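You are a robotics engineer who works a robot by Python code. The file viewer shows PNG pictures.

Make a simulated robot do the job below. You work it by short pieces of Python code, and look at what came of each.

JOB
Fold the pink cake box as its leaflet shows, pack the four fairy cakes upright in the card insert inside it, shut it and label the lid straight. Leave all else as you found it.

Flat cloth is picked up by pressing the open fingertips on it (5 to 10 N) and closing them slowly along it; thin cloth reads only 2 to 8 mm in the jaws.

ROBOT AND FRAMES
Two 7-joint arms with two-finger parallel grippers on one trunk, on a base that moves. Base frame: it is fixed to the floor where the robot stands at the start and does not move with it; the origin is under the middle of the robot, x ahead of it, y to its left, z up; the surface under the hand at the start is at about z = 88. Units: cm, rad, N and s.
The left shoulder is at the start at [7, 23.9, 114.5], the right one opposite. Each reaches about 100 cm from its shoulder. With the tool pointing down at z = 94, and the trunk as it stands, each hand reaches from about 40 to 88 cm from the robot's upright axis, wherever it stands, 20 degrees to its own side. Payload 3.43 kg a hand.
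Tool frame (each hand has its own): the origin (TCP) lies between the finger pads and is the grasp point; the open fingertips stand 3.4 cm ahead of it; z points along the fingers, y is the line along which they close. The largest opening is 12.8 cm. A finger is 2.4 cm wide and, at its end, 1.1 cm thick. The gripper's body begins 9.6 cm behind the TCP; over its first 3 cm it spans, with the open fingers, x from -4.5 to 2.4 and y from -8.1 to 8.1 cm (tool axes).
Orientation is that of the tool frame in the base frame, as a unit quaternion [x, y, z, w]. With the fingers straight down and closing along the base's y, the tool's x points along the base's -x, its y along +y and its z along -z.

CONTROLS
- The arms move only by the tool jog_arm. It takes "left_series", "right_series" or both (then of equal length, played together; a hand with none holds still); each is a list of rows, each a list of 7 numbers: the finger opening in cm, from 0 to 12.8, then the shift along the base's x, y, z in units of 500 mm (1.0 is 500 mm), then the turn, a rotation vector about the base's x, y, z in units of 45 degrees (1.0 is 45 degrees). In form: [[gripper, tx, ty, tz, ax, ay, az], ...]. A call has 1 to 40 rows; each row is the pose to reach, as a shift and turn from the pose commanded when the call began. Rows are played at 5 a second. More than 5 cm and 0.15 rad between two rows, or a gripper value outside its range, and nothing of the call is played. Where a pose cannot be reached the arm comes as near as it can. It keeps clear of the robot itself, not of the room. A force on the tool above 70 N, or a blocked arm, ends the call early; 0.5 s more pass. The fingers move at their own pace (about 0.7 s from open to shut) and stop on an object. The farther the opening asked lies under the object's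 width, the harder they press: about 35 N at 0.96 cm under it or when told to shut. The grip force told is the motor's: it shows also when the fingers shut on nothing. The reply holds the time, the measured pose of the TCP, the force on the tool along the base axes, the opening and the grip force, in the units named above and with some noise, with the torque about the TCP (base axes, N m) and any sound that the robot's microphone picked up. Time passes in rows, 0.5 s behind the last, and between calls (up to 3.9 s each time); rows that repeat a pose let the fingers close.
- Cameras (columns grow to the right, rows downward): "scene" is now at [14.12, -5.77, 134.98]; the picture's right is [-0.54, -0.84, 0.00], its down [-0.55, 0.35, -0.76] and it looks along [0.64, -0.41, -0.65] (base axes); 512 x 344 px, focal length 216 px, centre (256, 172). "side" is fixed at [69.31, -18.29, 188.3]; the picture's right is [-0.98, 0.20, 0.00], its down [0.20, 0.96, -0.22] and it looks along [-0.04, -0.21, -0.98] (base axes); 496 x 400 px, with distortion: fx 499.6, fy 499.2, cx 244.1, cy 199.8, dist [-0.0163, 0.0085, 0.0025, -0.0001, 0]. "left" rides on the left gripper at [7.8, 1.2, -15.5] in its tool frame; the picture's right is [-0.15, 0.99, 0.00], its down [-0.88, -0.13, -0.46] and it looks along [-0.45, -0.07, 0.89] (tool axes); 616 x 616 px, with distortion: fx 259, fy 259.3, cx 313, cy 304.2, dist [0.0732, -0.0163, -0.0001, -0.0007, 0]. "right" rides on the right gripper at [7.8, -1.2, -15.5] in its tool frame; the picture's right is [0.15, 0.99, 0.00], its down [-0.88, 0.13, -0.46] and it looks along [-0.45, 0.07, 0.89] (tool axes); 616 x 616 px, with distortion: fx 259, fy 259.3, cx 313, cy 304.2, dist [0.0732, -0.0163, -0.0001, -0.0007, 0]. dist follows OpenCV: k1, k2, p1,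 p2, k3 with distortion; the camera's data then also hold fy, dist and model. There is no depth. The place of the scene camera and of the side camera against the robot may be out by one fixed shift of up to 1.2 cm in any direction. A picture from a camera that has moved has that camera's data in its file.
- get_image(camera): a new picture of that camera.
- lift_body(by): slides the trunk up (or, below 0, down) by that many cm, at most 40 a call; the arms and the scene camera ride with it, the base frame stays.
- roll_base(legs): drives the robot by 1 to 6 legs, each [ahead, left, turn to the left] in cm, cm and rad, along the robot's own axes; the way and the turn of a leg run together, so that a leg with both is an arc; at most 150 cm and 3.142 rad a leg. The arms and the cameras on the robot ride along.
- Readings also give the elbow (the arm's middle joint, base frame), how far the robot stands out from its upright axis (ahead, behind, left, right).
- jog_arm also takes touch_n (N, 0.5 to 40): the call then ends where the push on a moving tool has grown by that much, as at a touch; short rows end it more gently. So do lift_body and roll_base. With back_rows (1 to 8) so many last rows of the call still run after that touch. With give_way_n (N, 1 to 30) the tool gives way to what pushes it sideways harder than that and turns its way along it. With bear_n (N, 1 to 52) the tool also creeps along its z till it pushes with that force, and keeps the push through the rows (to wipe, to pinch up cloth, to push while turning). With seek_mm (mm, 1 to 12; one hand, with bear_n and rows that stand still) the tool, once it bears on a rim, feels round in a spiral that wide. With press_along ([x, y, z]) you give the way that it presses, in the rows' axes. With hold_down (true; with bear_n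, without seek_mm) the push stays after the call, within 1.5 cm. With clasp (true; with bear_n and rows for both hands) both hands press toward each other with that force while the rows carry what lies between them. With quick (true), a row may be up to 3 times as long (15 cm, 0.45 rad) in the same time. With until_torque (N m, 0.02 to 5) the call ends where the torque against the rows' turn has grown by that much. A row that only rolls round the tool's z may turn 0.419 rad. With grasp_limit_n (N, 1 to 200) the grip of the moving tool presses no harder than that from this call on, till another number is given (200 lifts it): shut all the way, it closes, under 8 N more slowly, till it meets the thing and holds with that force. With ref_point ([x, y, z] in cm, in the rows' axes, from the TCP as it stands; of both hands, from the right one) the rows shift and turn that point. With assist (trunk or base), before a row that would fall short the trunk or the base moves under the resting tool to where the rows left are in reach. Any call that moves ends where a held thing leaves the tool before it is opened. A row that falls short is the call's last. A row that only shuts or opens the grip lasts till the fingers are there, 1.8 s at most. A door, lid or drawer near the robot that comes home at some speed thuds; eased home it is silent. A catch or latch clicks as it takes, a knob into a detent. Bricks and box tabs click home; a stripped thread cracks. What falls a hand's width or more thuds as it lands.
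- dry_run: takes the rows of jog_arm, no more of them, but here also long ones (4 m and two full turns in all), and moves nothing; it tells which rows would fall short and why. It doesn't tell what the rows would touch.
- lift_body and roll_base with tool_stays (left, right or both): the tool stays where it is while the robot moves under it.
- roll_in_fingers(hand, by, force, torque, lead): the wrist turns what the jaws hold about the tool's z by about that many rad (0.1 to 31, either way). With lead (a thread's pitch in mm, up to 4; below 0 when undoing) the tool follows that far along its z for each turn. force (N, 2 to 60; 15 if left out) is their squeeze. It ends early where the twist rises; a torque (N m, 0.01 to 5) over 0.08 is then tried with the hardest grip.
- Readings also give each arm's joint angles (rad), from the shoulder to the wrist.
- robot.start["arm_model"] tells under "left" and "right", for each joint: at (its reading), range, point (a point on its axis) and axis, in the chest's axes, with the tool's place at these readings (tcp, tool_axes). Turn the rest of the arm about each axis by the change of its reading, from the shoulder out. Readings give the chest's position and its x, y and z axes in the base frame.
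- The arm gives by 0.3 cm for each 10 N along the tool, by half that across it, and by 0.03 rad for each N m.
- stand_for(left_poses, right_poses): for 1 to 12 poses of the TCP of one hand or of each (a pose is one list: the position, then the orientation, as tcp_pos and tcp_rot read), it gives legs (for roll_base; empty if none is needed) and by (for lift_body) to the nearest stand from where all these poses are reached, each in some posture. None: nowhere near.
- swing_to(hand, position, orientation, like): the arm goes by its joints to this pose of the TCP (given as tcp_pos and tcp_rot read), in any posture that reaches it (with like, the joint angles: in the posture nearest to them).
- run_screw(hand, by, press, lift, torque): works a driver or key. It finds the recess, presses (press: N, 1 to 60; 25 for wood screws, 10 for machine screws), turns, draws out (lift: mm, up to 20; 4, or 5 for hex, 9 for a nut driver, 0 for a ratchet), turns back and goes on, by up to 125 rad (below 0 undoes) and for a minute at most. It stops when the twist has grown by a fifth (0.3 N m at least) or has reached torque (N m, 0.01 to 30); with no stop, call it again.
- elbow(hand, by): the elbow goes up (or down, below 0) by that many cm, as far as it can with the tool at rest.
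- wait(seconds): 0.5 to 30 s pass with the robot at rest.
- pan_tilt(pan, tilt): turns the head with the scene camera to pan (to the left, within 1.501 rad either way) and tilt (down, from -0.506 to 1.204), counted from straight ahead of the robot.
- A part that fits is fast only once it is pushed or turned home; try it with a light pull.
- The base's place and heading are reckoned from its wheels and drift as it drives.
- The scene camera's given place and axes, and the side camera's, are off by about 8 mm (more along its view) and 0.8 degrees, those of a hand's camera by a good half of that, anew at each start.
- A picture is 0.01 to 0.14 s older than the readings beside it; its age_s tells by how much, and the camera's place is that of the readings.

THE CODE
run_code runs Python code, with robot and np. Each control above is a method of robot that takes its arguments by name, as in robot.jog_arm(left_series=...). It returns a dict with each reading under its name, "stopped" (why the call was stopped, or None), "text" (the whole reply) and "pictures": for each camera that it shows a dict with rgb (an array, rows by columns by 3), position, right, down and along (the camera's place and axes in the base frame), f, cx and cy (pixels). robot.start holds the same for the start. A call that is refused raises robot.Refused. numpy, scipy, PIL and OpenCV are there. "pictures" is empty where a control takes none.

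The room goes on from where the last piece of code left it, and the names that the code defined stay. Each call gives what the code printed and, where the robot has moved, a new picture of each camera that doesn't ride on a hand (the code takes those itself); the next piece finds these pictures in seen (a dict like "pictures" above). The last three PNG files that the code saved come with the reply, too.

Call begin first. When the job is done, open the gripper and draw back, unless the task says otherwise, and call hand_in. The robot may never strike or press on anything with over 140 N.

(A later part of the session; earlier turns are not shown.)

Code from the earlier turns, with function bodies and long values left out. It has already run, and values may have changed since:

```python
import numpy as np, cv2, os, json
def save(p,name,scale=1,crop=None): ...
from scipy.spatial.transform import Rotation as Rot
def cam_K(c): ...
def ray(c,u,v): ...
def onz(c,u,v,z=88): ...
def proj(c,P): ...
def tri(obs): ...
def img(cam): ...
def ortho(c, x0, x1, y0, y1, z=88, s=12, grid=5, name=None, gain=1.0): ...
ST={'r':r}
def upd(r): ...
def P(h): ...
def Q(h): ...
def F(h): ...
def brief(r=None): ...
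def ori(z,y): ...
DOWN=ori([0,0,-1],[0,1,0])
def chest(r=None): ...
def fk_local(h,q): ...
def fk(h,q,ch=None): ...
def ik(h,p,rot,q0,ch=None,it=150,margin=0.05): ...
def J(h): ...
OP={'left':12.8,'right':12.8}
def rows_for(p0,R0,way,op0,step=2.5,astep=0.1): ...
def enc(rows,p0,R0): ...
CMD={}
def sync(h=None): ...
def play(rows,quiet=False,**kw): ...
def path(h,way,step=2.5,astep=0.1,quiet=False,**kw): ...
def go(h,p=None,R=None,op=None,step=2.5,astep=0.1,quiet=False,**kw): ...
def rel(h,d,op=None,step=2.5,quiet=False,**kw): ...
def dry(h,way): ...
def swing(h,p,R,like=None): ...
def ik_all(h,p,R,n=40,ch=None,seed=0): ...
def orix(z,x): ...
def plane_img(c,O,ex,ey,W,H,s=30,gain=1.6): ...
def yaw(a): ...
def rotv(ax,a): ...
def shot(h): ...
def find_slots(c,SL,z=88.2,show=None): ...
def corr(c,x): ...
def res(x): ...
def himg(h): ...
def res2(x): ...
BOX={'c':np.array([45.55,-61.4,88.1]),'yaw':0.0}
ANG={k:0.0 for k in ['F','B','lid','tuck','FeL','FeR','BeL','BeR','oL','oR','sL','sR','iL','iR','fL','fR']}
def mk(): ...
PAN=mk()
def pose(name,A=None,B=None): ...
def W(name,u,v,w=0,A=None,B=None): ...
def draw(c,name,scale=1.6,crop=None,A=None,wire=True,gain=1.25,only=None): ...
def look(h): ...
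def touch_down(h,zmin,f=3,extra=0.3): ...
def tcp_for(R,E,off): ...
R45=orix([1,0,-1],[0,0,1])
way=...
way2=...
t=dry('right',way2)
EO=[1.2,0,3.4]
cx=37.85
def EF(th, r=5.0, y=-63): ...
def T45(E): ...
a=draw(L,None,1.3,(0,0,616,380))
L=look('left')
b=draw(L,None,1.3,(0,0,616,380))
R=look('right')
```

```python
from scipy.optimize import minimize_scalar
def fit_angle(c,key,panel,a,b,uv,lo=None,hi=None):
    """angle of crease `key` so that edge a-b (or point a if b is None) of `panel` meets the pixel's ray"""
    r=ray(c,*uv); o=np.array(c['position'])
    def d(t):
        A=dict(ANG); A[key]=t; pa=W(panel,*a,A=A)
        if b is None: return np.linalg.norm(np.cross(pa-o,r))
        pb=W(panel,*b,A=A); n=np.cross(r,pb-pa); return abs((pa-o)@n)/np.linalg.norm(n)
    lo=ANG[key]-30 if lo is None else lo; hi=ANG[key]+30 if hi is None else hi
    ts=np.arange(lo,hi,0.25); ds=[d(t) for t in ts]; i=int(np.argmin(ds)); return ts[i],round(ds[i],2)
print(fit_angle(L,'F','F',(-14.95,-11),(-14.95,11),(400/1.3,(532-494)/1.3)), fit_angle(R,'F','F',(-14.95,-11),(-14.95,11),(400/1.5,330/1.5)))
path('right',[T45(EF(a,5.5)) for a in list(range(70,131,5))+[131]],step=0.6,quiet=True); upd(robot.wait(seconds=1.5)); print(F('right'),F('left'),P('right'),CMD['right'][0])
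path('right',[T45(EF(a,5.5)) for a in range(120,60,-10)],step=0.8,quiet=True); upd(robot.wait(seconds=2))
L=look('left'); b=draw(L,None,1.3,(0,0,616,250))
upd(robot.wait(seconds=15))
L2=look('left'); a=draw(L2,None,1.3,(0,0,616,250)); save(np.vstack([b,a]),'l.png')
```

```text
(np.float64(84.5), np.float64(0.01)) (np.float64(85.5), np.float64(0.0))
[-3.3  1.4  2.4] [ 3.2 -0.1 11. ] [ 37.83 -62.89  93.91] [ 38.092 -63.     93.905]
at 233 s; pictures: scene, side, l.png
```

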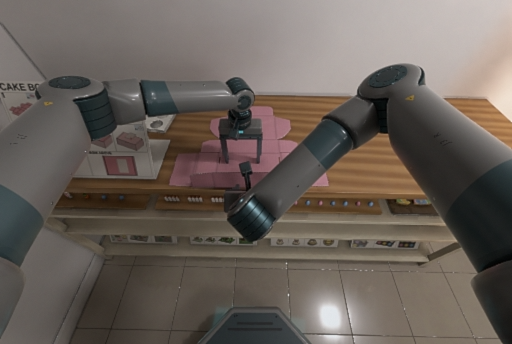

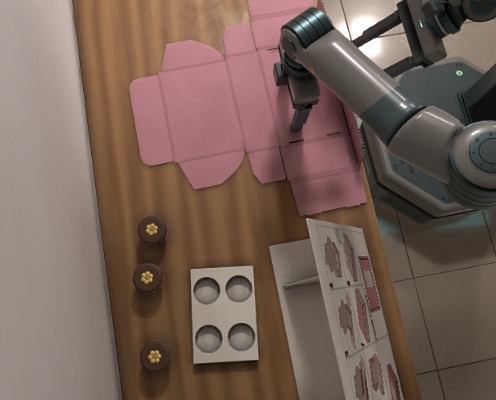

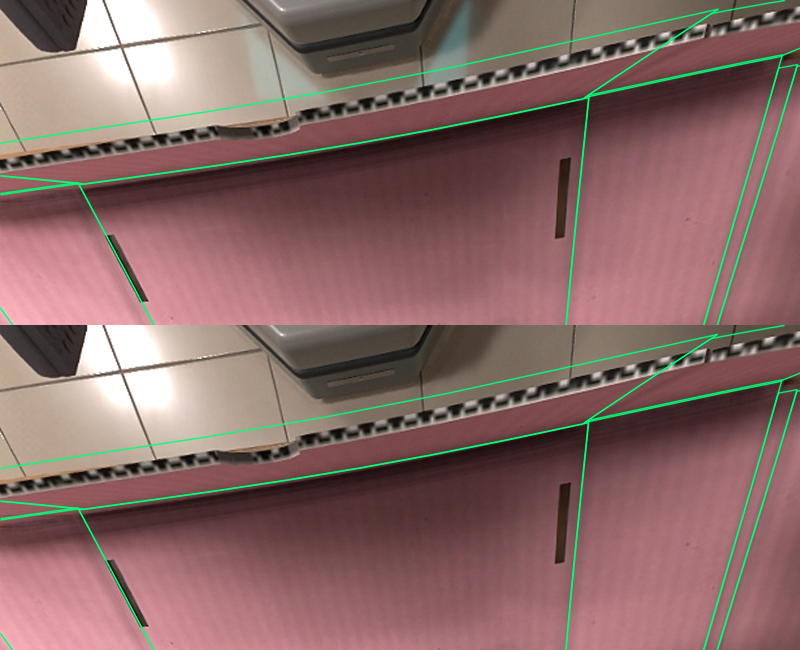

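```python
ANG['F']=93
rel('left',[0,0,1],quiet=True); path('left',[([50,-58,104],None),([50,-46,122],None)],quiet=True)
R90=yaw(-90)*DOWN
way=[([31,-64,100],R45),([36,-66,104],yaw(-170)*DOWN),([38.1,-66,102],R90,4)]
t=dry('right',way); print(t)
path('right',way)
R=look('right'); draw(R,'r.png',1.5,(0,0,616,400))
```

```text
every row is in reach
t 243.3 stopped: None
  left p [ 49.86 -46.09 122.1 ] z [-0.  0. -1.] y [0. 1. 0.] F [-0.5 -0.5  0.5] op 10.02 g 0.1 elb [ 27. -21. 140.] q [ 1.83  0.53 -1.55  1.46  1.77 -1.74  0.95]
  right p [ 37.87 -65.88 101.97] z [-0. -0. -1.] y [ 1.  0. -0.] F [-0.1  0.7 -1.5] op 3.95 g 0.1 elb [ 31. -98. 133.] q [ 1.67  0.32 -1.81  1.83 -1.53  1.35 -0.08]
  ! right joints allow a turn about the tool's z of: [3.142, -2.793]
at 244 s; pictures: scene, side, r.png
```

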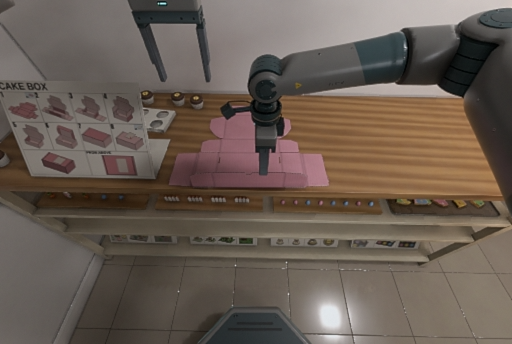

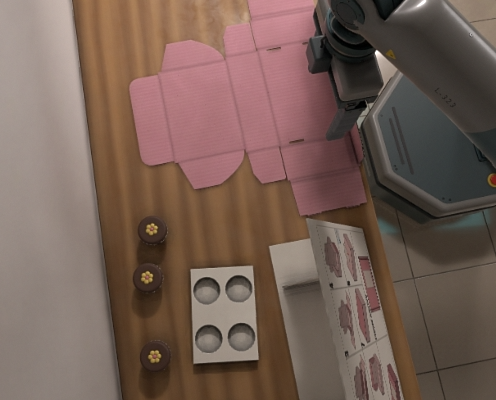

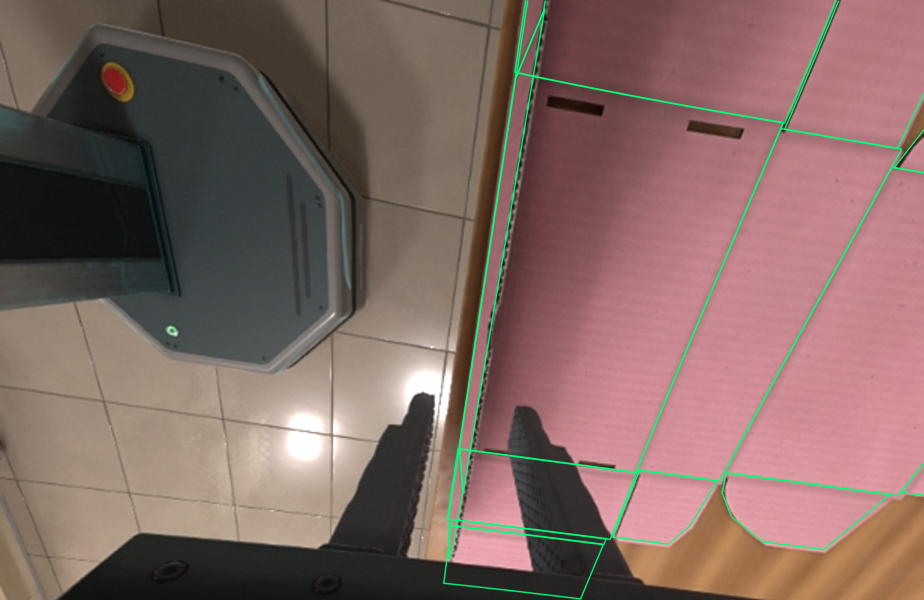

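```python
go('right',[38.15,-66,93.5],step=1.5,quiet=True,touch_n=5); print(ST['r']['stopped'])
go('right',op=0,quiet=True,grasp_limit_n=20); upd(robot.wait(seconds=0.8)); print(ST['r']['right_opening'],ST['r']['right_grasp_force'],F('right'))
path('right',[([39.5,-68,93.7],None),([42,-96.6,93.7],None)],step=1.2)
R=look('right'); BOX['c']+=[3.85,-30.6,0]; draw(R,'r.png',1.2,(0,0,616,400))
```

```text
None
0.27 21.8 [0.2 0.8 2.8]
t 256.6 stopped: None
  left p [ 49.84 -46.2  122.11] z [-0.  0. -1.] y [0. 1. 0.] F [ 0.4  0.2 -0.2] op 10.02 g 0.0 elb [ 28. -21. 140.] q [ 1.82  0.53 -1.55  1.46  1.77 -1.74  0.95]
  right p [ 41.78 -96.49  93.75] z [ 0.   -0.01 -1.  ] y [ 1.  0. -0.] F [-0.3  1.1 -0.5] op 0.27 g 21.7 elb [  19. -119.  129.] q [ 1.58  0.89 -1.93  1.79 -1.65  1.23 -0.66]
  ! right joints allow a turn about the tool's z of: [3.665, -2.269]
at 257 s; pictures: scene, side, r.png
```

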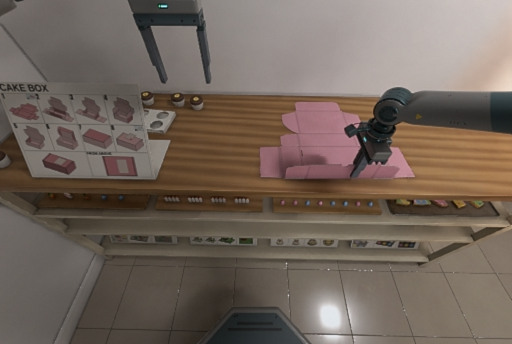

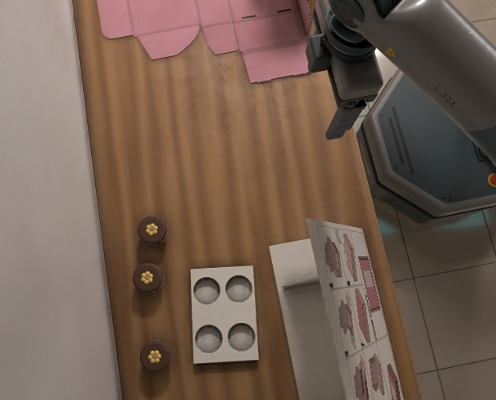

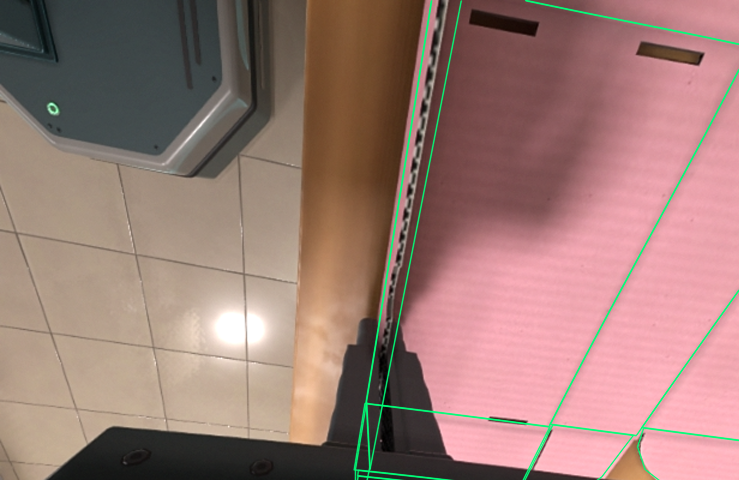

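```python
go('right',[42,-96.6,93.55],quiet=True); go('right',op=4,quiet=True); upd(robot.wait(seconds=0.5)); go('right',[42,-96.6,112],quiet=True)
go('right',[40,-90,114],DOWN,op=12.8,quiet=True)
upd(robot.roll_base(legs=[[16,-28,0]])); sync(); print(ST['r']['robot x, y, heading'],ST['r']['stopped'])
from matplotlib.path import Path as MP
```

```text
[-0.61, -92.4, -0.004] None
Traceback (most recent call last):
  File "code36", line 5, in <module>
    from matplotlib.path import Path as MP
ModuleNotFoundError: No module named 'matplotlib'
at 267 s; pictures: scene, side
```

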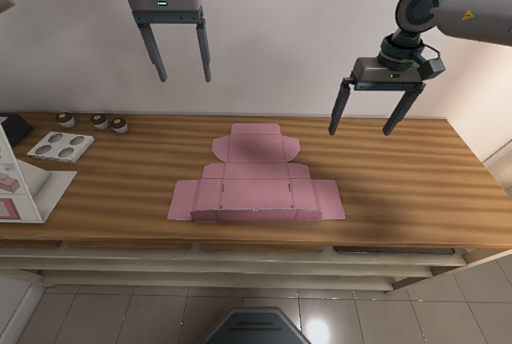

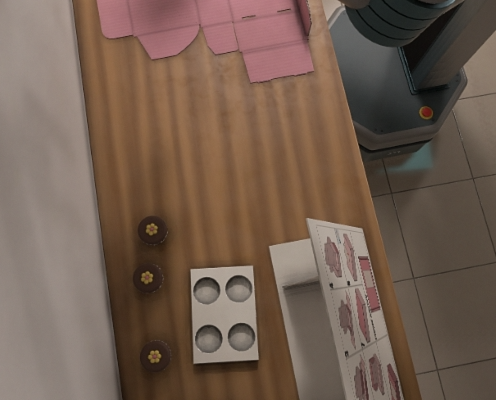

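```python
def panel_pts(k,d=0.5):
    poly=np.array(PAN[k][3],np.float32); lo=poly.min(0); hi=poly.max(0); out=[]
    for u in np.arange(lo[0],hi[0]+1e-3,d):
        for v in np.arange(lo[1],hi[1]+1e-3,d):
            if cv2.pointPolygonTest(poly,(float(u),float(v)),False)>=0: out.append((u,v,0))
    for a,b in zip(poly,np.roll(poly,-1,0)):
        for s in np.linspace(0,1,int(np.linalg.norm(b-a)/0.25)+2): out.append((*(a+(b-a)*s),0))
    return np.array(out)
PP={k:panel_pts(k) for k in PAN}
def gboxes(h,op):
    o=op/2; s=1 if h=='left' else -1
    return {'tip+':([-1.2,o,-1.2],[1.2,o+1.1,3.4]),'tip-':([-1.2,-o-1.1,-1.2],[1.2,-o,3.4]),
     'fin+':([-1.35,o,-9.6],[1.35,o+2,-1.2]),'fin-':([-1.35,-o-2,-9.6],[1.35,-o,-1.2]),
     'body':([-4.5,-8.1,-12.6],[2.4,8.1,-9.6]),'body2':([-4.5,-8.1,-16.5],[3.5,8.1,-12.6]),
     'wrist':([-5,-5,-29],[5,5,-16.5]),'cam':([4,s*1.2-2.4,-20],[10.3,s*1.2+2.4,-14.5])}
def clear(h,p,R,op,A=None,B=None,lim=1.0,skip=()):
    out=[]; M=R.as_matrix(); gb=gboxes(h,op)
    for k in PAN:
        if k in skip: continue
        Rk,t=pose(k,A,B); X=(PP[k]@Rk.T+t-p)@M
        for n,(lo,hi) in gb.items():
            q=np.maximum(np.array(lo)-X,X-np.array(hi)); d=np.linalg.norm(np.maximum(q,0),axis=1)+np.minimum(q.max(1),0)
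            if d.min()-0.15<lim: out.append((n,k,round(float(d.min()-0.15),2)))
    for n,(lo,hi) in gb.items():
        C=np.array([[x,y,z] for x in (lo[0],hi[0]) for y in (lo[1],hi[1]) for z in (lo[2],hi[2])])@M.T+p
        on=C[C[:,0]>35.5]
        if len(on) and on[:,2].min()-88<lim: out.append((n,'BENCH',round(float(on[:,2].min()-88),2)))
        if 91.5-C[:,0].max()<lim: out.append((n,'WALL',round(float(91.5-C[:,0].max()),2)))
    return out
def locate(c,name='o.png'):
    B0=BOX; SLm=np.array([[4.07,11.0],[-4.07,11.0],[4.07,-11.0],[-4.07,-11.0]])
    Rz=yaw(BOX['yaw']).as_matrix()[:2,:2]; obs=find_slots(c,SLm@Rz.T+BOX['c'][:2])
    if len(obs)<2: print('slots not found',obs); return
    a=np.array([SLm[k] for k,_,_ in obs]); b=np.array([p for _,_,p in obs]); am=a.mean(0); bm=b.mean(0)
    H=(a-am).T@(b-bm); th=np.arctan2(H[0,1]-H[1,0],H[0,0]+H[1,1]); Rz=yaw(np.degrees(th)).as_matrix()[:2,:2]
    BOX['yaw']=float(np.degrees(th)); BOX['c']=np.r_[bm-Rz@am,88.15]; print(len(obs),'slots',BOX)
go('left',[60,-88,110],DOWN,op=12.8,quiet=True)
L=look('left'); locate(L); draw(L,'l.png',1.5,(0,0,616,400)); brief()
```

```text
4 slots {'c': array([ 49.837, -92.737,  88.15 ]), 'yaw': 0.45720285149371015}
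t 270.6 stopped: None
  left p [ 59.84 -87.86 109.82] z [-0.  0. -1.] y [0. 1. 0.] F [-0.2 -0.2  0.8] op 12.79 g 0.1 elb [ 47. -56. 134.] q [ 1.67  0.36 -1.61  1.67  1.66 -1.56  1.31]
  right p [  55.98 -118.52  113.84] z [ 0.  0. -1.] y [0. 1. 0.] F [0.1 0.1 0.4] op 12.8 g 0.2 elb [  36. -146.  137.] q [ 1.84  0.84 -1.72  1.92 -1.39  1.56 -2.08]
at 271 s; pictures: scene, side, l.png
```

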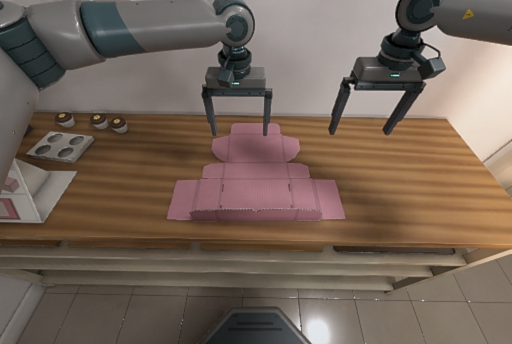

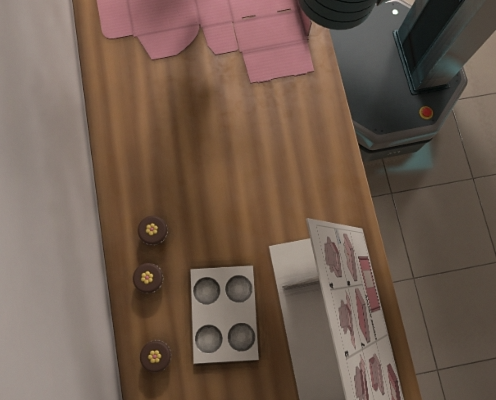

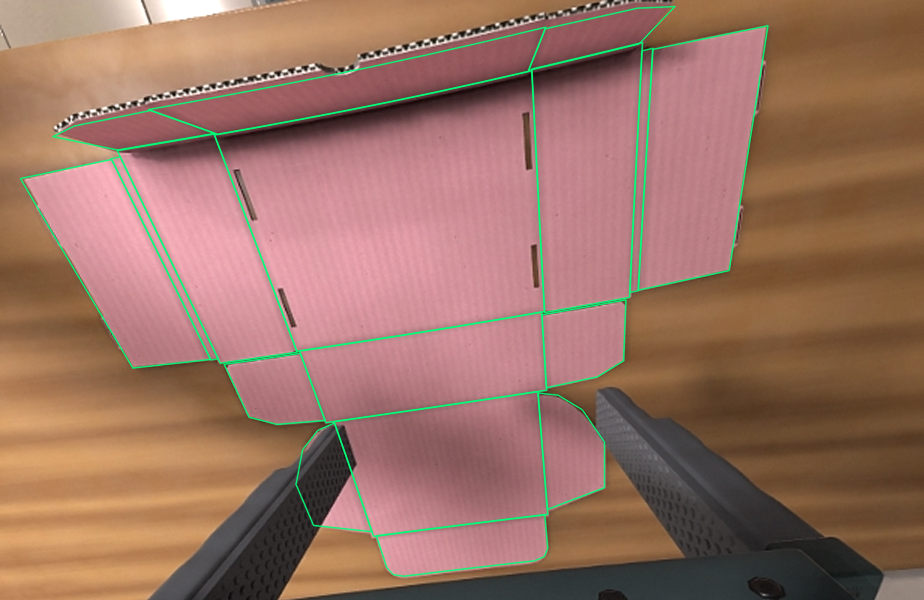

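```python
def Bx(u,v,z): return yaw(BOX['yaw']).apply([u,v,0])+np.r_[BOX['c'][:2],88+z]
def BR(R): return yaw(BOX['yaw'])*R
def Bv(v): return yaw(BOX['yaw']).apply(v)
RH=BR(orix([0,-.866,-.5],[0,0,1]))
pH=tcp_for(RH,Bx(-2.3,8.3,0.3),[-1.2,0,3.4])
for b,l in ((0,0),(90,10),(120,12),(132,14)):
    A=dict(ANG,B=b,lid=l); print(b,clear('left',pH,RH,4.5,A))
way=[(Bx(0,14,14),BR(yaw(90)*DOWN*Rot.from_euler('z',0))),(pH+[0,0,4],RH,4.5),(pH,RH)]
print((yaw(90)*DOWN).as_matrix()[:,0], RH.as_matrix()[:,0])
print(dry('left',way))
RP=BR(orix([0,0.05,-1],[0,1,0]))
pP=tcp_for(RP,Bx(24.3,-17.6,0.2),[1.2,0,3.4])
print(dry('right',[(pP+[0,-3,8],RP,0),(pP,RP)]))
```

```text
0 [('tip+', 'base', 0.05), ('tip-', 'base', 0.05), ('fin+', 'F', 0.77), ('fin+', 'FeL', 0.66), ('tip+', 'BENCH', 0.3), ('tip-', 'BENCH', 0.3)]
90 [('tip+', 'base', 0.05), ('tip-', 'base', 0.05), ('fin+', 'F', 0.77), ('fin+', 'FeL', 0.66), ('tip+', 'BENCH', 0.3), ('tip-', 'BENCH', 0.3)]
120 [('tip+', 'base', 0.05), ('tip-', 'base', 0.05), ('fin+', 'F', 0.77), ('fin+', 'FeL', 0.66), ('tip+', 'BENCH', 0.3), ('tip-', 'BENCH', 0.3)]
132 [('tip+', 'base', 0.05), ('tip-', 'base', 0.05), ('fin+', 'F', 0.77), ('fin-', 'B', 0.88), ('fin+', 'FeL', 0.66), ('fin-', 'BeL', 0.94), ('fin-', 'fL', -0.09), ('body', 'fL', 0.71), ('tip+', 'BENCH', 0.3), ('tip-', 'BENCH', 0.3)]
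[-0. -1. -0.] [ 0.004 -0.5    0.866]
every row is in reach
every row is in reach
at 271 s; pictures: scene, side
```

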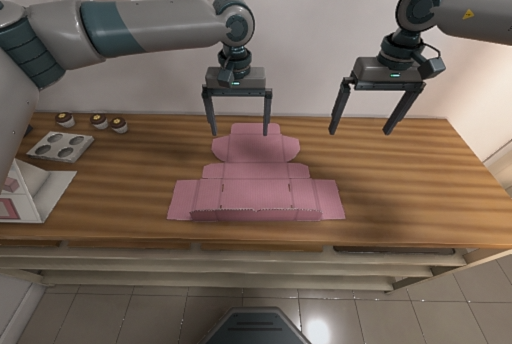

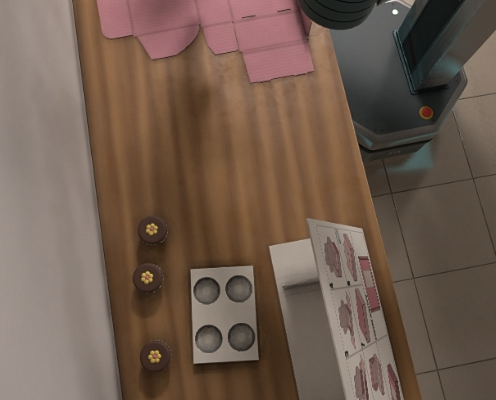

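```python
RH=BR(orix([0,-.9,-.43],[0,0,1]))
pH=tcp_for(RH,Bx(-2.3,8.6,0.3),[-1.2,0,3.4])
path('left',[(Bx(0,12,16),BR(yaw(90)*DOWN)),(pH+[0,0,9],RH,4.5),(pH+[0,0,1.2],RH)],quiet=True)
touch_down('left',pH[2]-1.2,extra=0.35)
path('right',[(pP+[0,-3,8],RP,0),(pP+[0,-0.3,1],RP)],quiet=True)
zt=touch_down('right',pP[2]-1,f=2,extra=0); brief()
R=look('right'); draw(R,'r.png',2.5,(150,150,470,400))
```

```text
left touch at 90.85 F [-0.4 -0.1  9.5]
right touch at 91.36 F [-0.3 -0.3  0.4]
t 288.4 stopped: None
  left p [ 47.41 -81.5   90.99] z [ 0.01 -0.91 -0.42] y [-1.   -0.01 -0.  ] F [0.4 0.2 0.4] op 4.48 g 0.1 elb [ 20. -40. 101.] q [ 0.35  0.78 -0.7   1.89  1.79 -0.96  1.99]
  right p [  74.26 -111.56   91.36] z [-0.    0.05 -1.  ] y [ 1.    0.01 -0.  ] F [-0.3 -0.3  0.4] op 0.02 g 0.6 elb [  47. -130.  125.] q [ 1.46  0.4  -1.82  1.06 -1.48  1.24 -0.93]
at 289 s; pictures: scene, side, r.png
```

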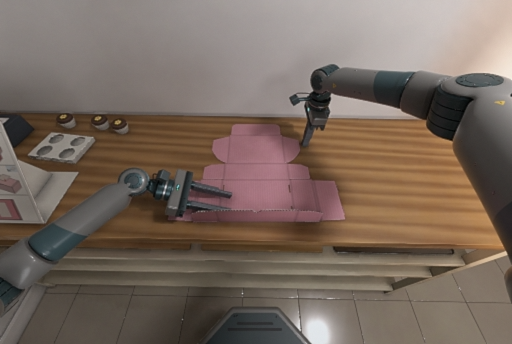

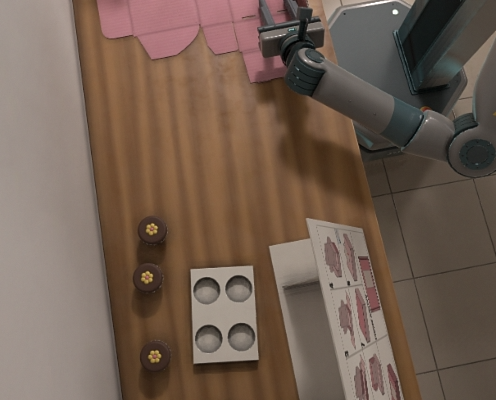

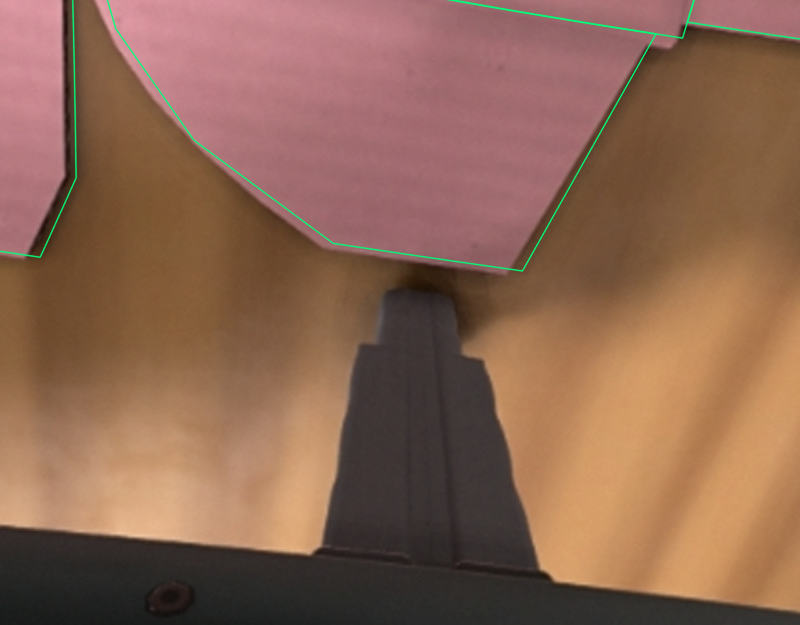

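```python
def hold(h,f=15,n=8,along=[0,0,-1]):
    r=upd(robot.jog_arm(**{h+'_series':[[OP[h],0,0,0,0,0,0]]*n},bear_n=f,press_along=along,hold_down=True)); sync(h)
    print('hold',P(h),F(h),[l for l in r['text'].split('\n') if not l.startswith(('time','left_','right_','trunk','robot x','stands out','chest','head pan','left j','right j'))])
hold('left')
sync('right')
r=rel('right',Bv([0,1.5,0]),step=0.15,touch_n=2,quiet=True); brief()
```

```text
hold [ 47.73 -81.69  90.79] [-1.2  1.  14.2] []
t 292.9 stopped: None
  left p [ 47.75 -81.71  90.79] z [ 0.01 -0.91 -0.41] y [-1.   -0.01 -0.  ] F [-0.2  0.3 15.8] op 4.44 g 0.1 elb [ 20. -40. 101.] q [ 0.35  0.77 -0.69  1.88  1.81 -0.96  1.96]
  right p [  74.15 -110.27   91.42] z [-0.    0.05 -1.  ] y [ 1.    0.01 -0.  ] F [ 0.6 -1.7  0.2] op 0.02 g 0.4 elb [  47. -129.  125.] q [ 1.46  0.38 -1.82  1.05 -1.48  1.24 -0.92]
  ! right joints allow a turn about the tool's z of: [4.014, -1.92]
at 293 s; pictures: scene, side
```

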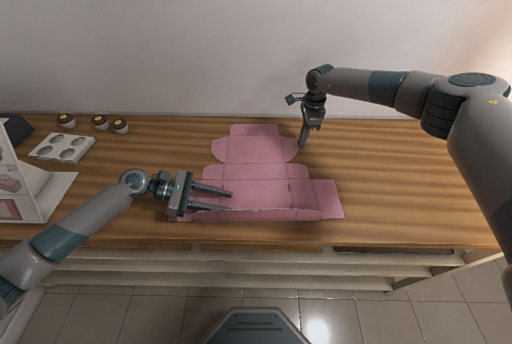

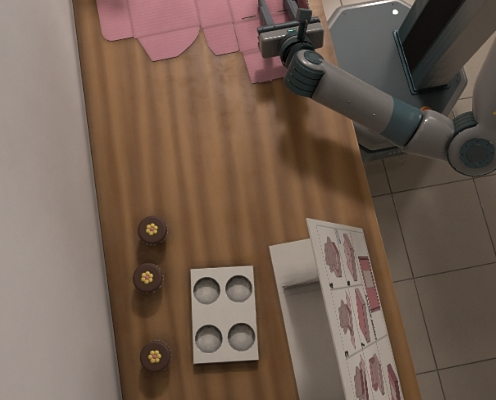

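```python
r=rel('right',Bv([0,0.7,2.0]),step=0.15,quiet=True); upd(robot.wait(seconds=0.6)); brief()
R=look('right'); a=draw(R,None,1.6,(60,0,560,400))
L=look('left'); b=draw(L,None,1.6,(60,0,560,400)); save(np.hstack([a,b]),'r.png')
```

```text
t 297.0 stopped: None
  left p [ 47.74 -81.7   90.79] z [ 0.01 -0.91 -0.41] y [-1.   -0.01 -0.  ] F [-0.8 -0.3 14.4] op 4.44 g 0.0 elb [ 20. -40. 101.] q [ 0.35  0.77 -0.69  1.88  1.81 -0.96  1.96]
  right p [  74.23 -109.3    93.51] z [-0.    0.05 -1.  ] y [ 1.    0.01 -0.  ] F [-0.5 -0.7  0.9] op 0.02 g 0.2 elb [  47. -129.  126.] q [ 1.49  0.37 -1.81  1.08 -1.47  1.27 -0.89]
at 298 s; pictures: scene, side, r.png
```

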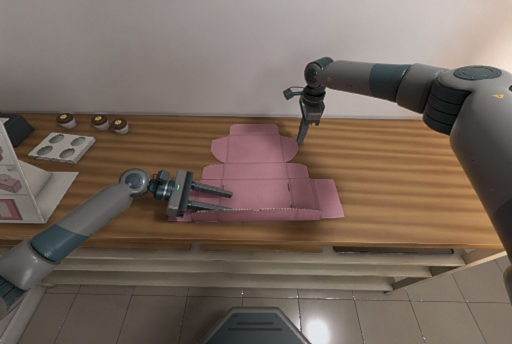

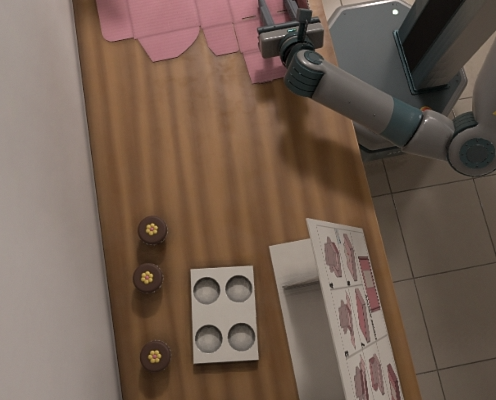

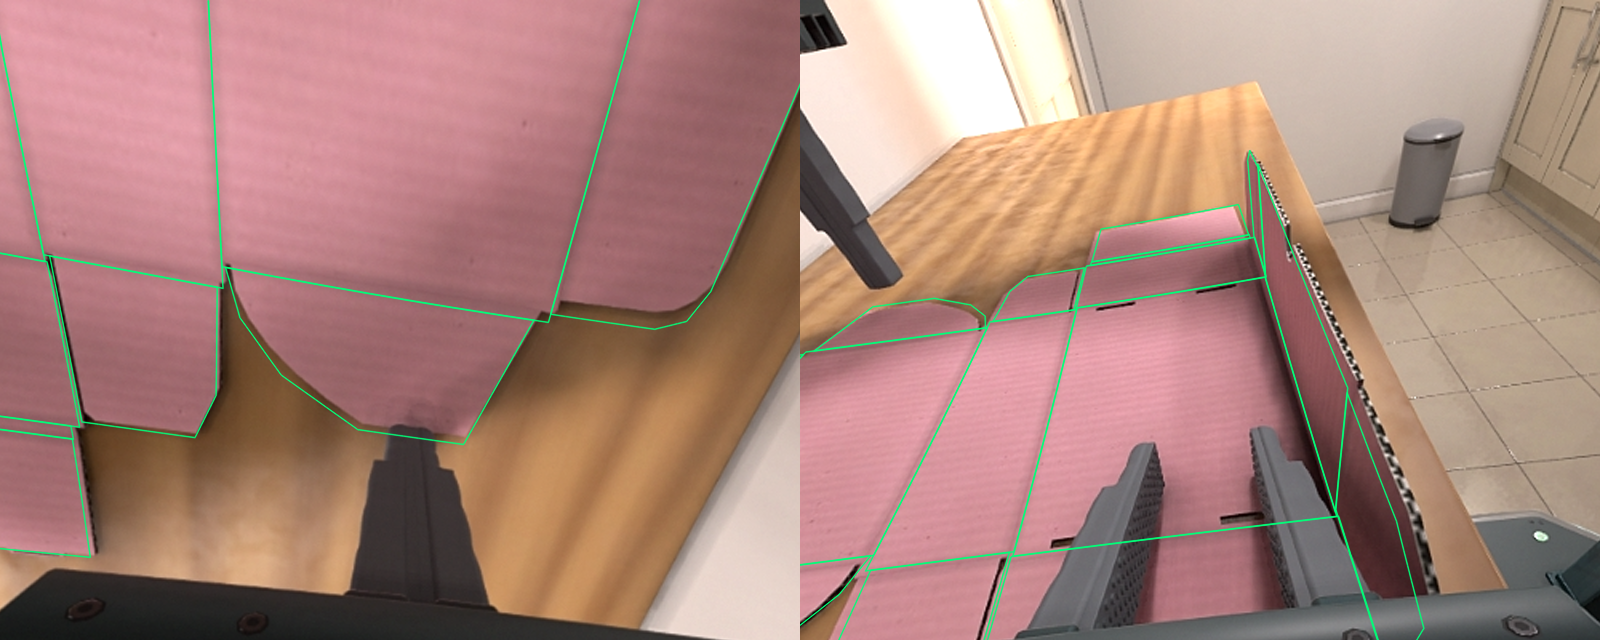

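```python
sync()
RU=BR(orix([0,.94,-.34],[0,0,1]))
pU0=tcp_for(RU,Bx(22.5,-20,0.4),[-1.2,0,3.4])
path('right',[(CMD['right'][0]+[0,-4,5],None),(pU0+[0,0,4],RU),(pU0+[0,0,0.5],RU)],quiet=True)
path('left',[(CMD['left'][0]+[0,0,2],None),(Bx(-2,12,14),None),(Bx(-3,6,16),BR(yaw(90)*DOWN),4)],quiet=True)
L=look('left'); locate(L); draw(L,'l.png',1.3,(0,0,616,400)); brief()
```

```text
2 slots {'c': array([ 50.025, -92.643,  88.15 ]), 'yaw': 1.823416712617783}
t 308.9 stopped: None
  left p [ 46.56 -86.94 103.37] z [-0.    0.02 -1.  ] y [-1.   -0.01  0.  ] F [ 0.2  1.1 -0.6] op 3.97 g 0.1 elb [ 41. -70. 156.] q [ 2.27  0.01 -2.55  2.12  2.03 -0.53  3.04]
  right p [  72.55 -115.61   91.07] z [-0.01  0.94 -0.34] y [ 1.    0.01 -0.  ] F [-0.9 -0.6  0.2] op 0.02 g 0.6 elb [  41. -133.  112.] q [ 1.06  0.46 -1.2   0.44 -0.65  1.51 -1.93]
at 309 s; pictures: scene, side, l.png
```

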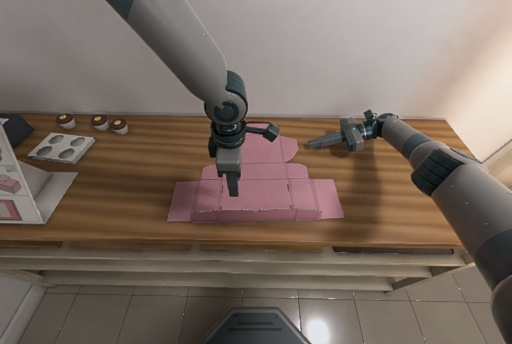

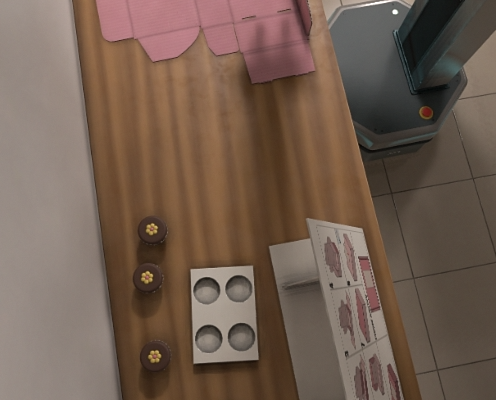

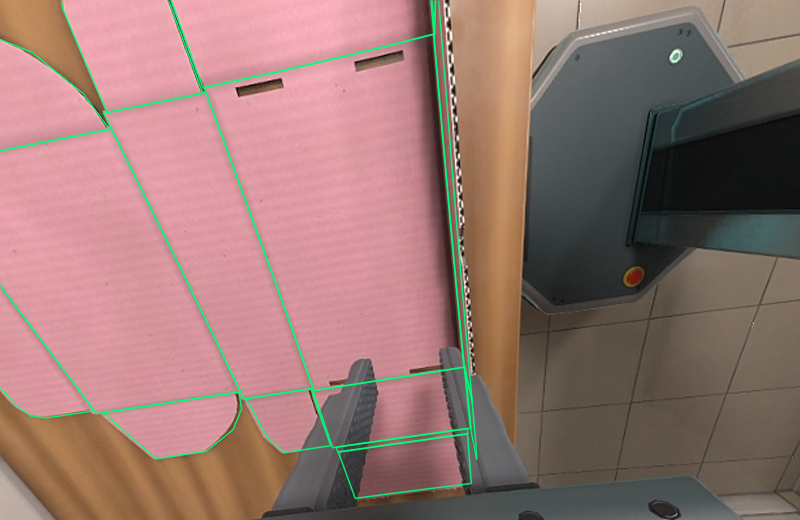

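```python
RL90=BR(yaw(90)*DOWN)
Rs=orix([0.3,-0.75,-0.6],[0,-0.6,0.8])
go('left',[48,-82,116],Rs,quiet=True); q=J('left'); print(q,ST['r']['left_elbow'])
q2=q.copy(); q2[4]-=np.pi; q2[5]*=-1; q2[6]-=np.pi
q2,e=ik('left',[48,-82,116],Rs,q2); print(q2,e)
try: swing('left',[48,-82,116],Rs,q2)
except robot.Refused as ex: print(ex)
```

```text
[ 2.302  0.072 -2.573  2.159  2.012 -0.44   3.021] [39.95, -67.13, 157.01]
[ 2.216  0.906 -2.402  2.402 -2.089  0.2    0.419] 0.00025887876876767635
t 317.9 stopped: None
  left p [ 48.   -82.04 116.02] z [ 0.3  -0.74 -0.6 ] y [-0.95 -0.24 -0.18] F [ 0.  -0.4 -0.6] op 3.97 g 0.0 elb [ 31. -35. 144.] q [ 2.16  0.95 -2.32  2.42 -2.    0.26  0.33]
  right p [  72.72 -115.51   91.14] z [-0.01  0.94 -0.34] y [1.   0.01 0.  ] F [-0.1  0.2 -0.5] op 0.02 g 0.5 elb [  41. -133.  112.] q [ 1.06  0.46 -1.2   0.44 -0.65  1.51 -1.93]
at 318 s; pictures: scene, side
```

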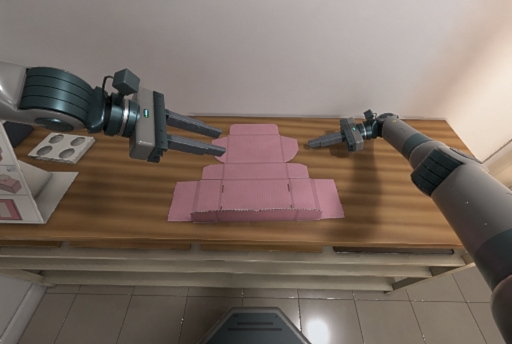

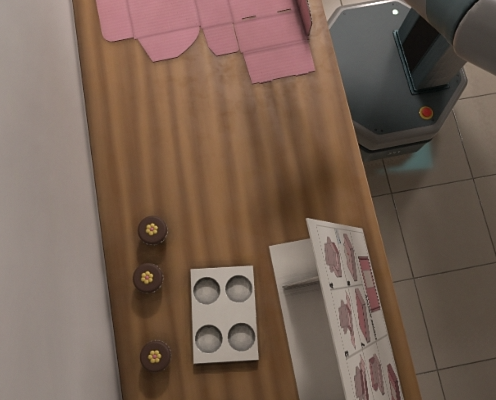

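```python
RL90=BR(yaw(90)*DOWN)
pg=Bx(-7.55,-3.5,5.0)
way=[(pg+[0,0,10],RL90,4),(pg,RL90)]
print(dry('left',way))
path('left',way[:1],quiet=True); go('left',pg,step=1.5,touch_n=5,quiet=True); print(ST['r']['stopped'])
go('left',op=0,quiet=True,grasp_limit_n=200); upd(robot.wait(seconds=0.8)); print(ST['r']['left_opening'],ST['r']['left_grasp_force'],F('left'))
go('left',pg+[0,0,5],rotv(Bv([1,0,0]),-11)*RL90,step=0.6,astep=0.03)
R=look('right'); draw(R,'r.png',1.4,(0,0,616,400),wire=False)
```

```text
every row is in reach
None
0.27 35.5 [ 0.4 -0.9 -0.7]
t 329.3 stopped: None
  left p [ 42.58 -96.49  97.8 ] z [ 0.01 -0.19 -0.98] y [-1.   -0.03 -0.  ] F [ 0.9  0.2 -0.9] op 0.27 g 34.8 elb [ 48. -65. 141.] q [ 1.88  0.14 -2.18  2.13 -1.7   0.76  0.44]
  right p [  72.7  -115.67   91.09] z [-0.01  0.94 -0.34] y [1.   0.01 0.  ] F [ 0.2 -0.2  0.5] op 0.02 g 0.8 elb [  41. -133.  112.] q [ 1.06  0.47 -1.2   0.45 -0.65  1.5  -1.92]
  ! left joints allow a turn about the tool's z of: [3.491, -2.618]
at 330 s; pictures: scene, side, r.png
```

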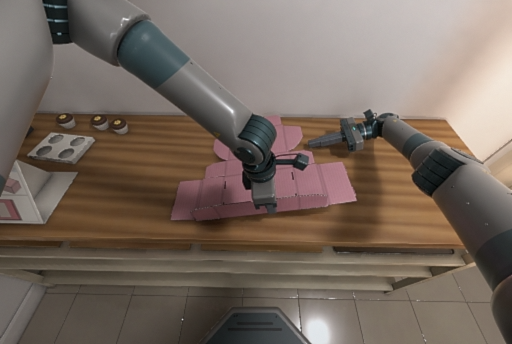

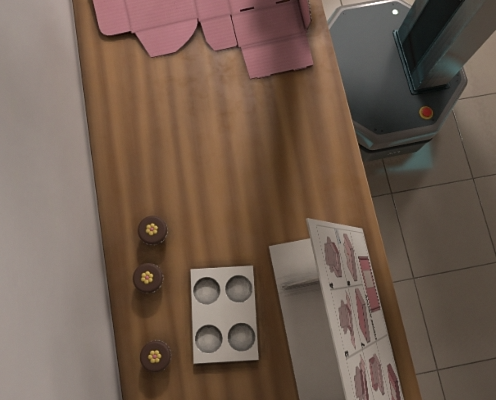

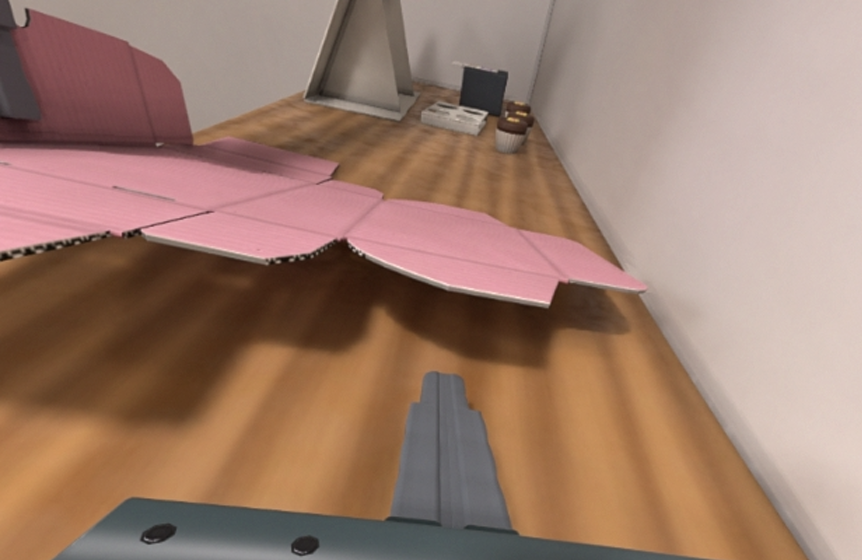

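```python
RU=BR(orix([0,.94,-.34],[0,0,1]))
pU1=tcp_for(RU,Bx(21.5,-9.0,0.6),[-1.2,0,3.4])
go('right',pU1,RU,step=1,quiet=True); print(F('right'))
go('left',pg+[0,0,0.3],rotv(Bv([1,0,0]),-2)*RL90,step=0.5,astep=0.03,quiet=True); print(F('left'),F('right'))
go('left',op=3,quiet=True); upd(robot.wait(seconds=0.8))
R=look('right'); a=draw(R,None,1.25,(0,0,616,400),wire=False)
go('left',pg+[0,0,10],RL90,step=1.2,quiet=True)
L=look('left'); b=draw(L,None,1.25,(0,0,616,400)); save(np.hstack([a,b]),'r.png'); brief()
```

```text
[0.1 0.  0.7]
[-1.  -0.7  2. ] [ 0.9 -0.5  0. ]
t 339.7 stopped: None
  left p [ 42.69 -96.23 103.08] z [-0.01 -0.   -1.  ] y [-1.   -0.03  0.01] F [ 0.  -0.3  0.2] op 2.95 g 0.1 elb [ 46. -68. 146.] q [ 1.98  0.06 -2.11  2.07 -1.4   0.94  0.3 ]
  right p [  71.99 -104.17   90.85] z [-0.03  0.94 -0.34] y [ 1.    0.03 -0.  ] F [ 0.5  0.2 -1.5] op 0.02 g 0.6 elb [  41. -132.  110.] q [ 1.01  0.45 -1.21  0.76 -0.7   1.24 -1.77]
at 340 s; pictures: scene, side, r.png
```

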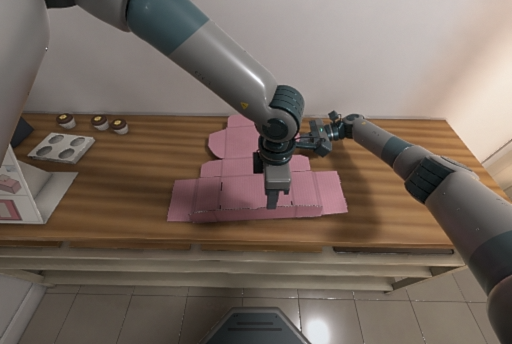

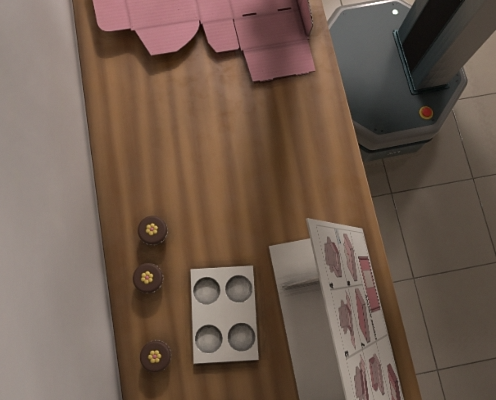

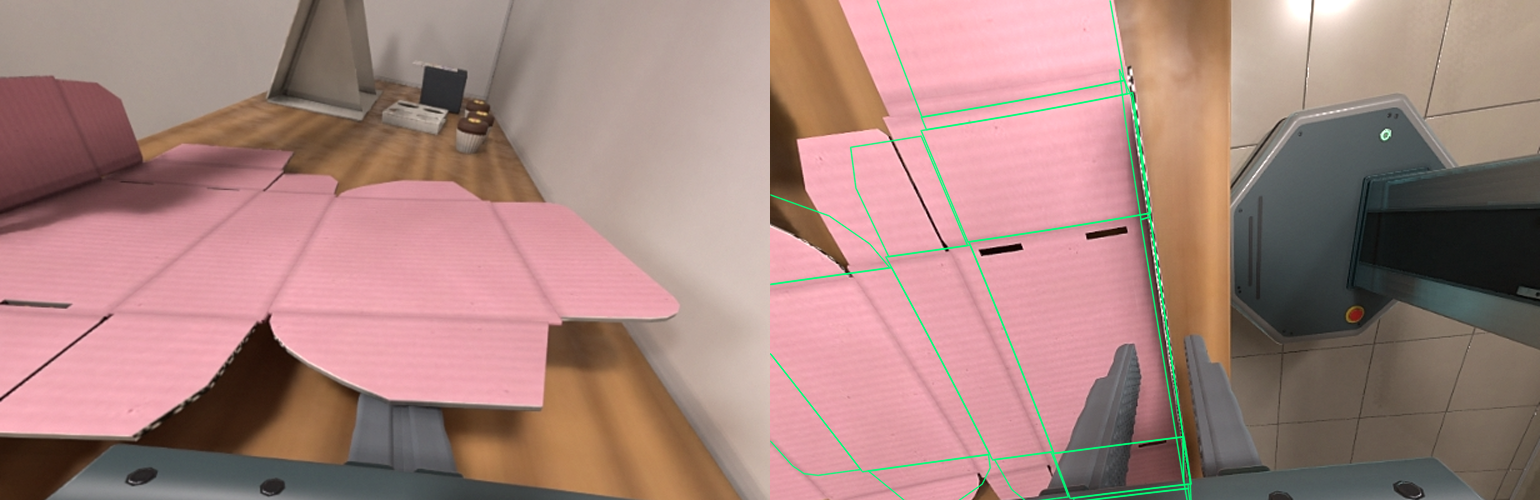

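```python
pH=Bx(-1.0,0,3.7)
path('left',[(pH+[0,0,12],BR(DOWN),11),(pH+[0,0,3.5],None)],quiet=True)
go('left',pH+[0,0,0.3],step=0.3,quiet=True); hold('left',15)
L=look('left'); locate(L); ANG['B']=17; b=draw(L,None,1.25,(0,0,616,400))
R=look('right'); a=draw(R,None,1.25,(0,0,616,400)); save(np.hstack([a,b]),'r.png'); brief()
```

```text
hold [ 49.11 -92.59  91.58] [ 1.2  1.5 14.8] []
slots not found [(3, array([167.407, 265.249]), (np.float64(46.15733660248975), np.float64(-103.47857710758859)))]
t 349.4 stopped: None
  left p [ 49.12 -92.59  91.58] z [-0. -0. -1.] y [-0.03  1.    0.  ] F [ 0.   2.2 15.5] op 11.03 g 0.1 elb [ 49. -64. 134.] q [ 1.71  0.16 -2.16  1.88 -1.62  0.99 -1.41]
  right p [  71.91 -103.92   90.89] z [-0.03  0.94 -0.34] y [ 1.    0.03 -0.  ] F [-0.8 -1.  -3.2] op 0.02 g 0.2 elb [  41. -132.  110.] q [ 1.02  0.45 -1.21  0.77 -0.7   1.24 -1.77]
at 349 s; pictures: scene, side, r.png
```

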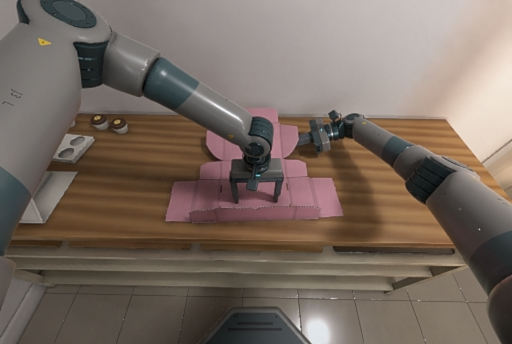

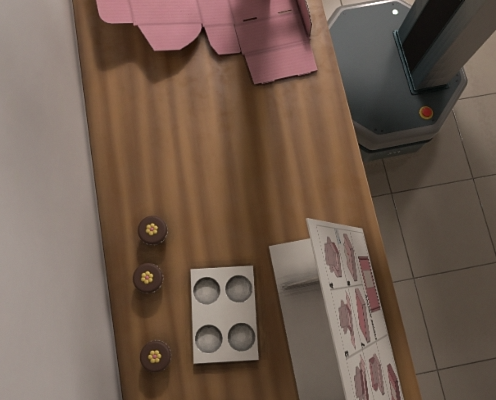

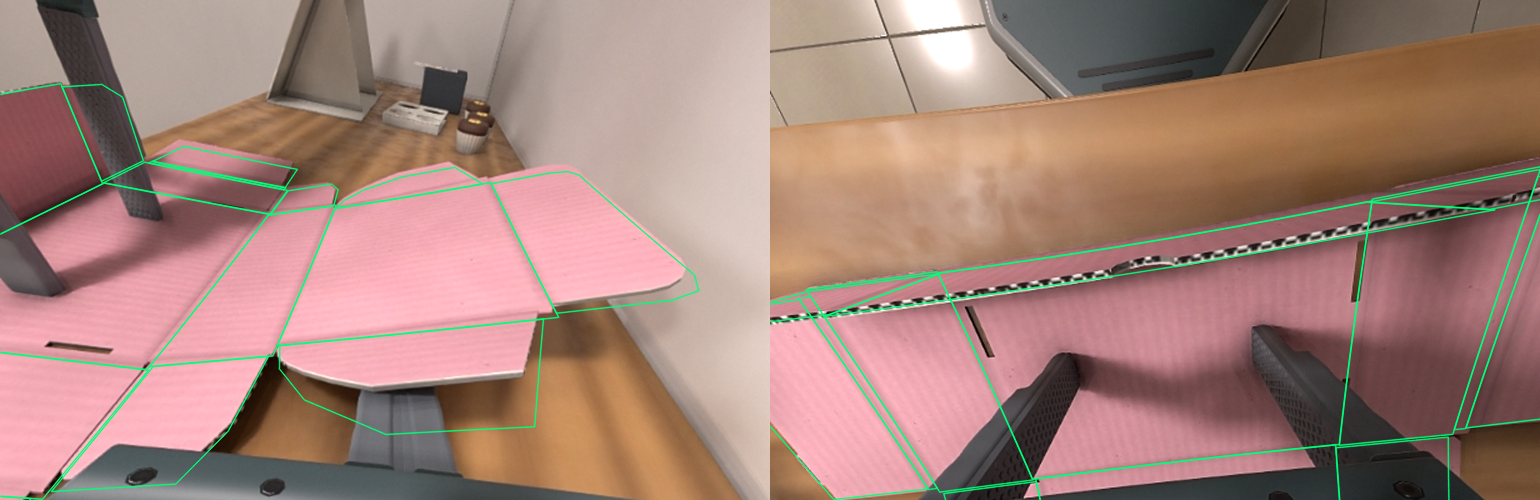

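```python
def back_pose(th,r=12.5,v=-8.5):
    t=np.radians(th); d=np.array([np.cos(t),0,np.sin(t)]); n=np.array([-np.sin(t),0,np.cos(t)])
    zc=np.interp(th,[20,30,40,50,100,135],[-0.34,-0.2,-0.07,0,0,-0.25]); xc=np.interp(th,[20,30,45,60,135],[0,-0.1,-0.2,-0.28,-0.28])
    R=BR(orix([xc,0.95,zc],[0,0,1])); off=0.15+1.2*abs(n[2])+0.9*abs(n[0])
    E=np.array([7.72,v,0.15])+r*d-off*n
    return tcp_for(R,Bx(*E),[0,0,3.4]),R
way=[back_pose(a) for a in range(25,86,5)]
print(CMD['right'][0],way[0][0]); 
for a in (30,45,60,85):
    print(a,clear('right',*back_pose(a),0,dict(ANG,B=a),lim=0.6))
print(clear('left',P('left'),Q('left'),11,dict(ANG,B=82,lid=12),lim=2.5))
t=dry('right',way); print(t)
if 'every' in t:
    path('right',way,step=0.6,astep=0.03,quiet=True); upd(robot.wait(seconds=0.6)); brief()
    ANG['B']=80; ANG['lid']=12
    R=look('right'); a=draw(R,'r.png',1.4,(0,0,616,400))
```

```text
[  71.889 -103.742   90.885] [  70.294 -103.77    92.895]
30 [('tip+', 'lid', 0.18), ('tip-', 'lid', -0.25), ('tip+', 'fR', -0.06), ('tip-', 'fR', -0.43), ('fin+', 'fR', -0.57), ('fin-', 'fR', -1.14)]
45 [('tip-', 'lid', -0.02), ('tip-', 'fR', 0.08), ('fin-', 'fR', -0.21)]
60 [('tip-', 'lid', 0.01), ('tip-', 'fR', 0.28), ('fin-', 'fR', 0.19)]
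85 [('tip-', 'lid', -0.09), ('tip-', 'fR', 0.31), ('fin-', 'fR', 0.3)]
[('tip+', 'base', -0.12), ('tip-', 'base', -0.12), ('tip+', 'BENCH', 0.18), ('tip-', 'BENCH', 0.17)]
every row is in reach
t 356.9 stopped: None
  left p [ 49.08 -92.63  91.58] z [-0. -0. -1.] y [-0.02  1.   -0.  ] F [ 0.7  0.6 14.4] op 10.99 g 0.2 elb [ 49. -64. 134.] q [ 1.7   0.16 -2.16  1.88 -1.62  0.99 -1.42]
  right p [  61.19 -104.29  100.66] z [-0.31  0.95  0.  ] y [0.95 0.31 0.  ] F [ 1.2  1.3 -0.2] op 0.02 g 0.4 elb [  37. -137.  109.] q [ 0.92  0.57 -1.1   1.06 -0.5   1.48 -1.76]
at 357 s; pictures: scene, side, r.png
```

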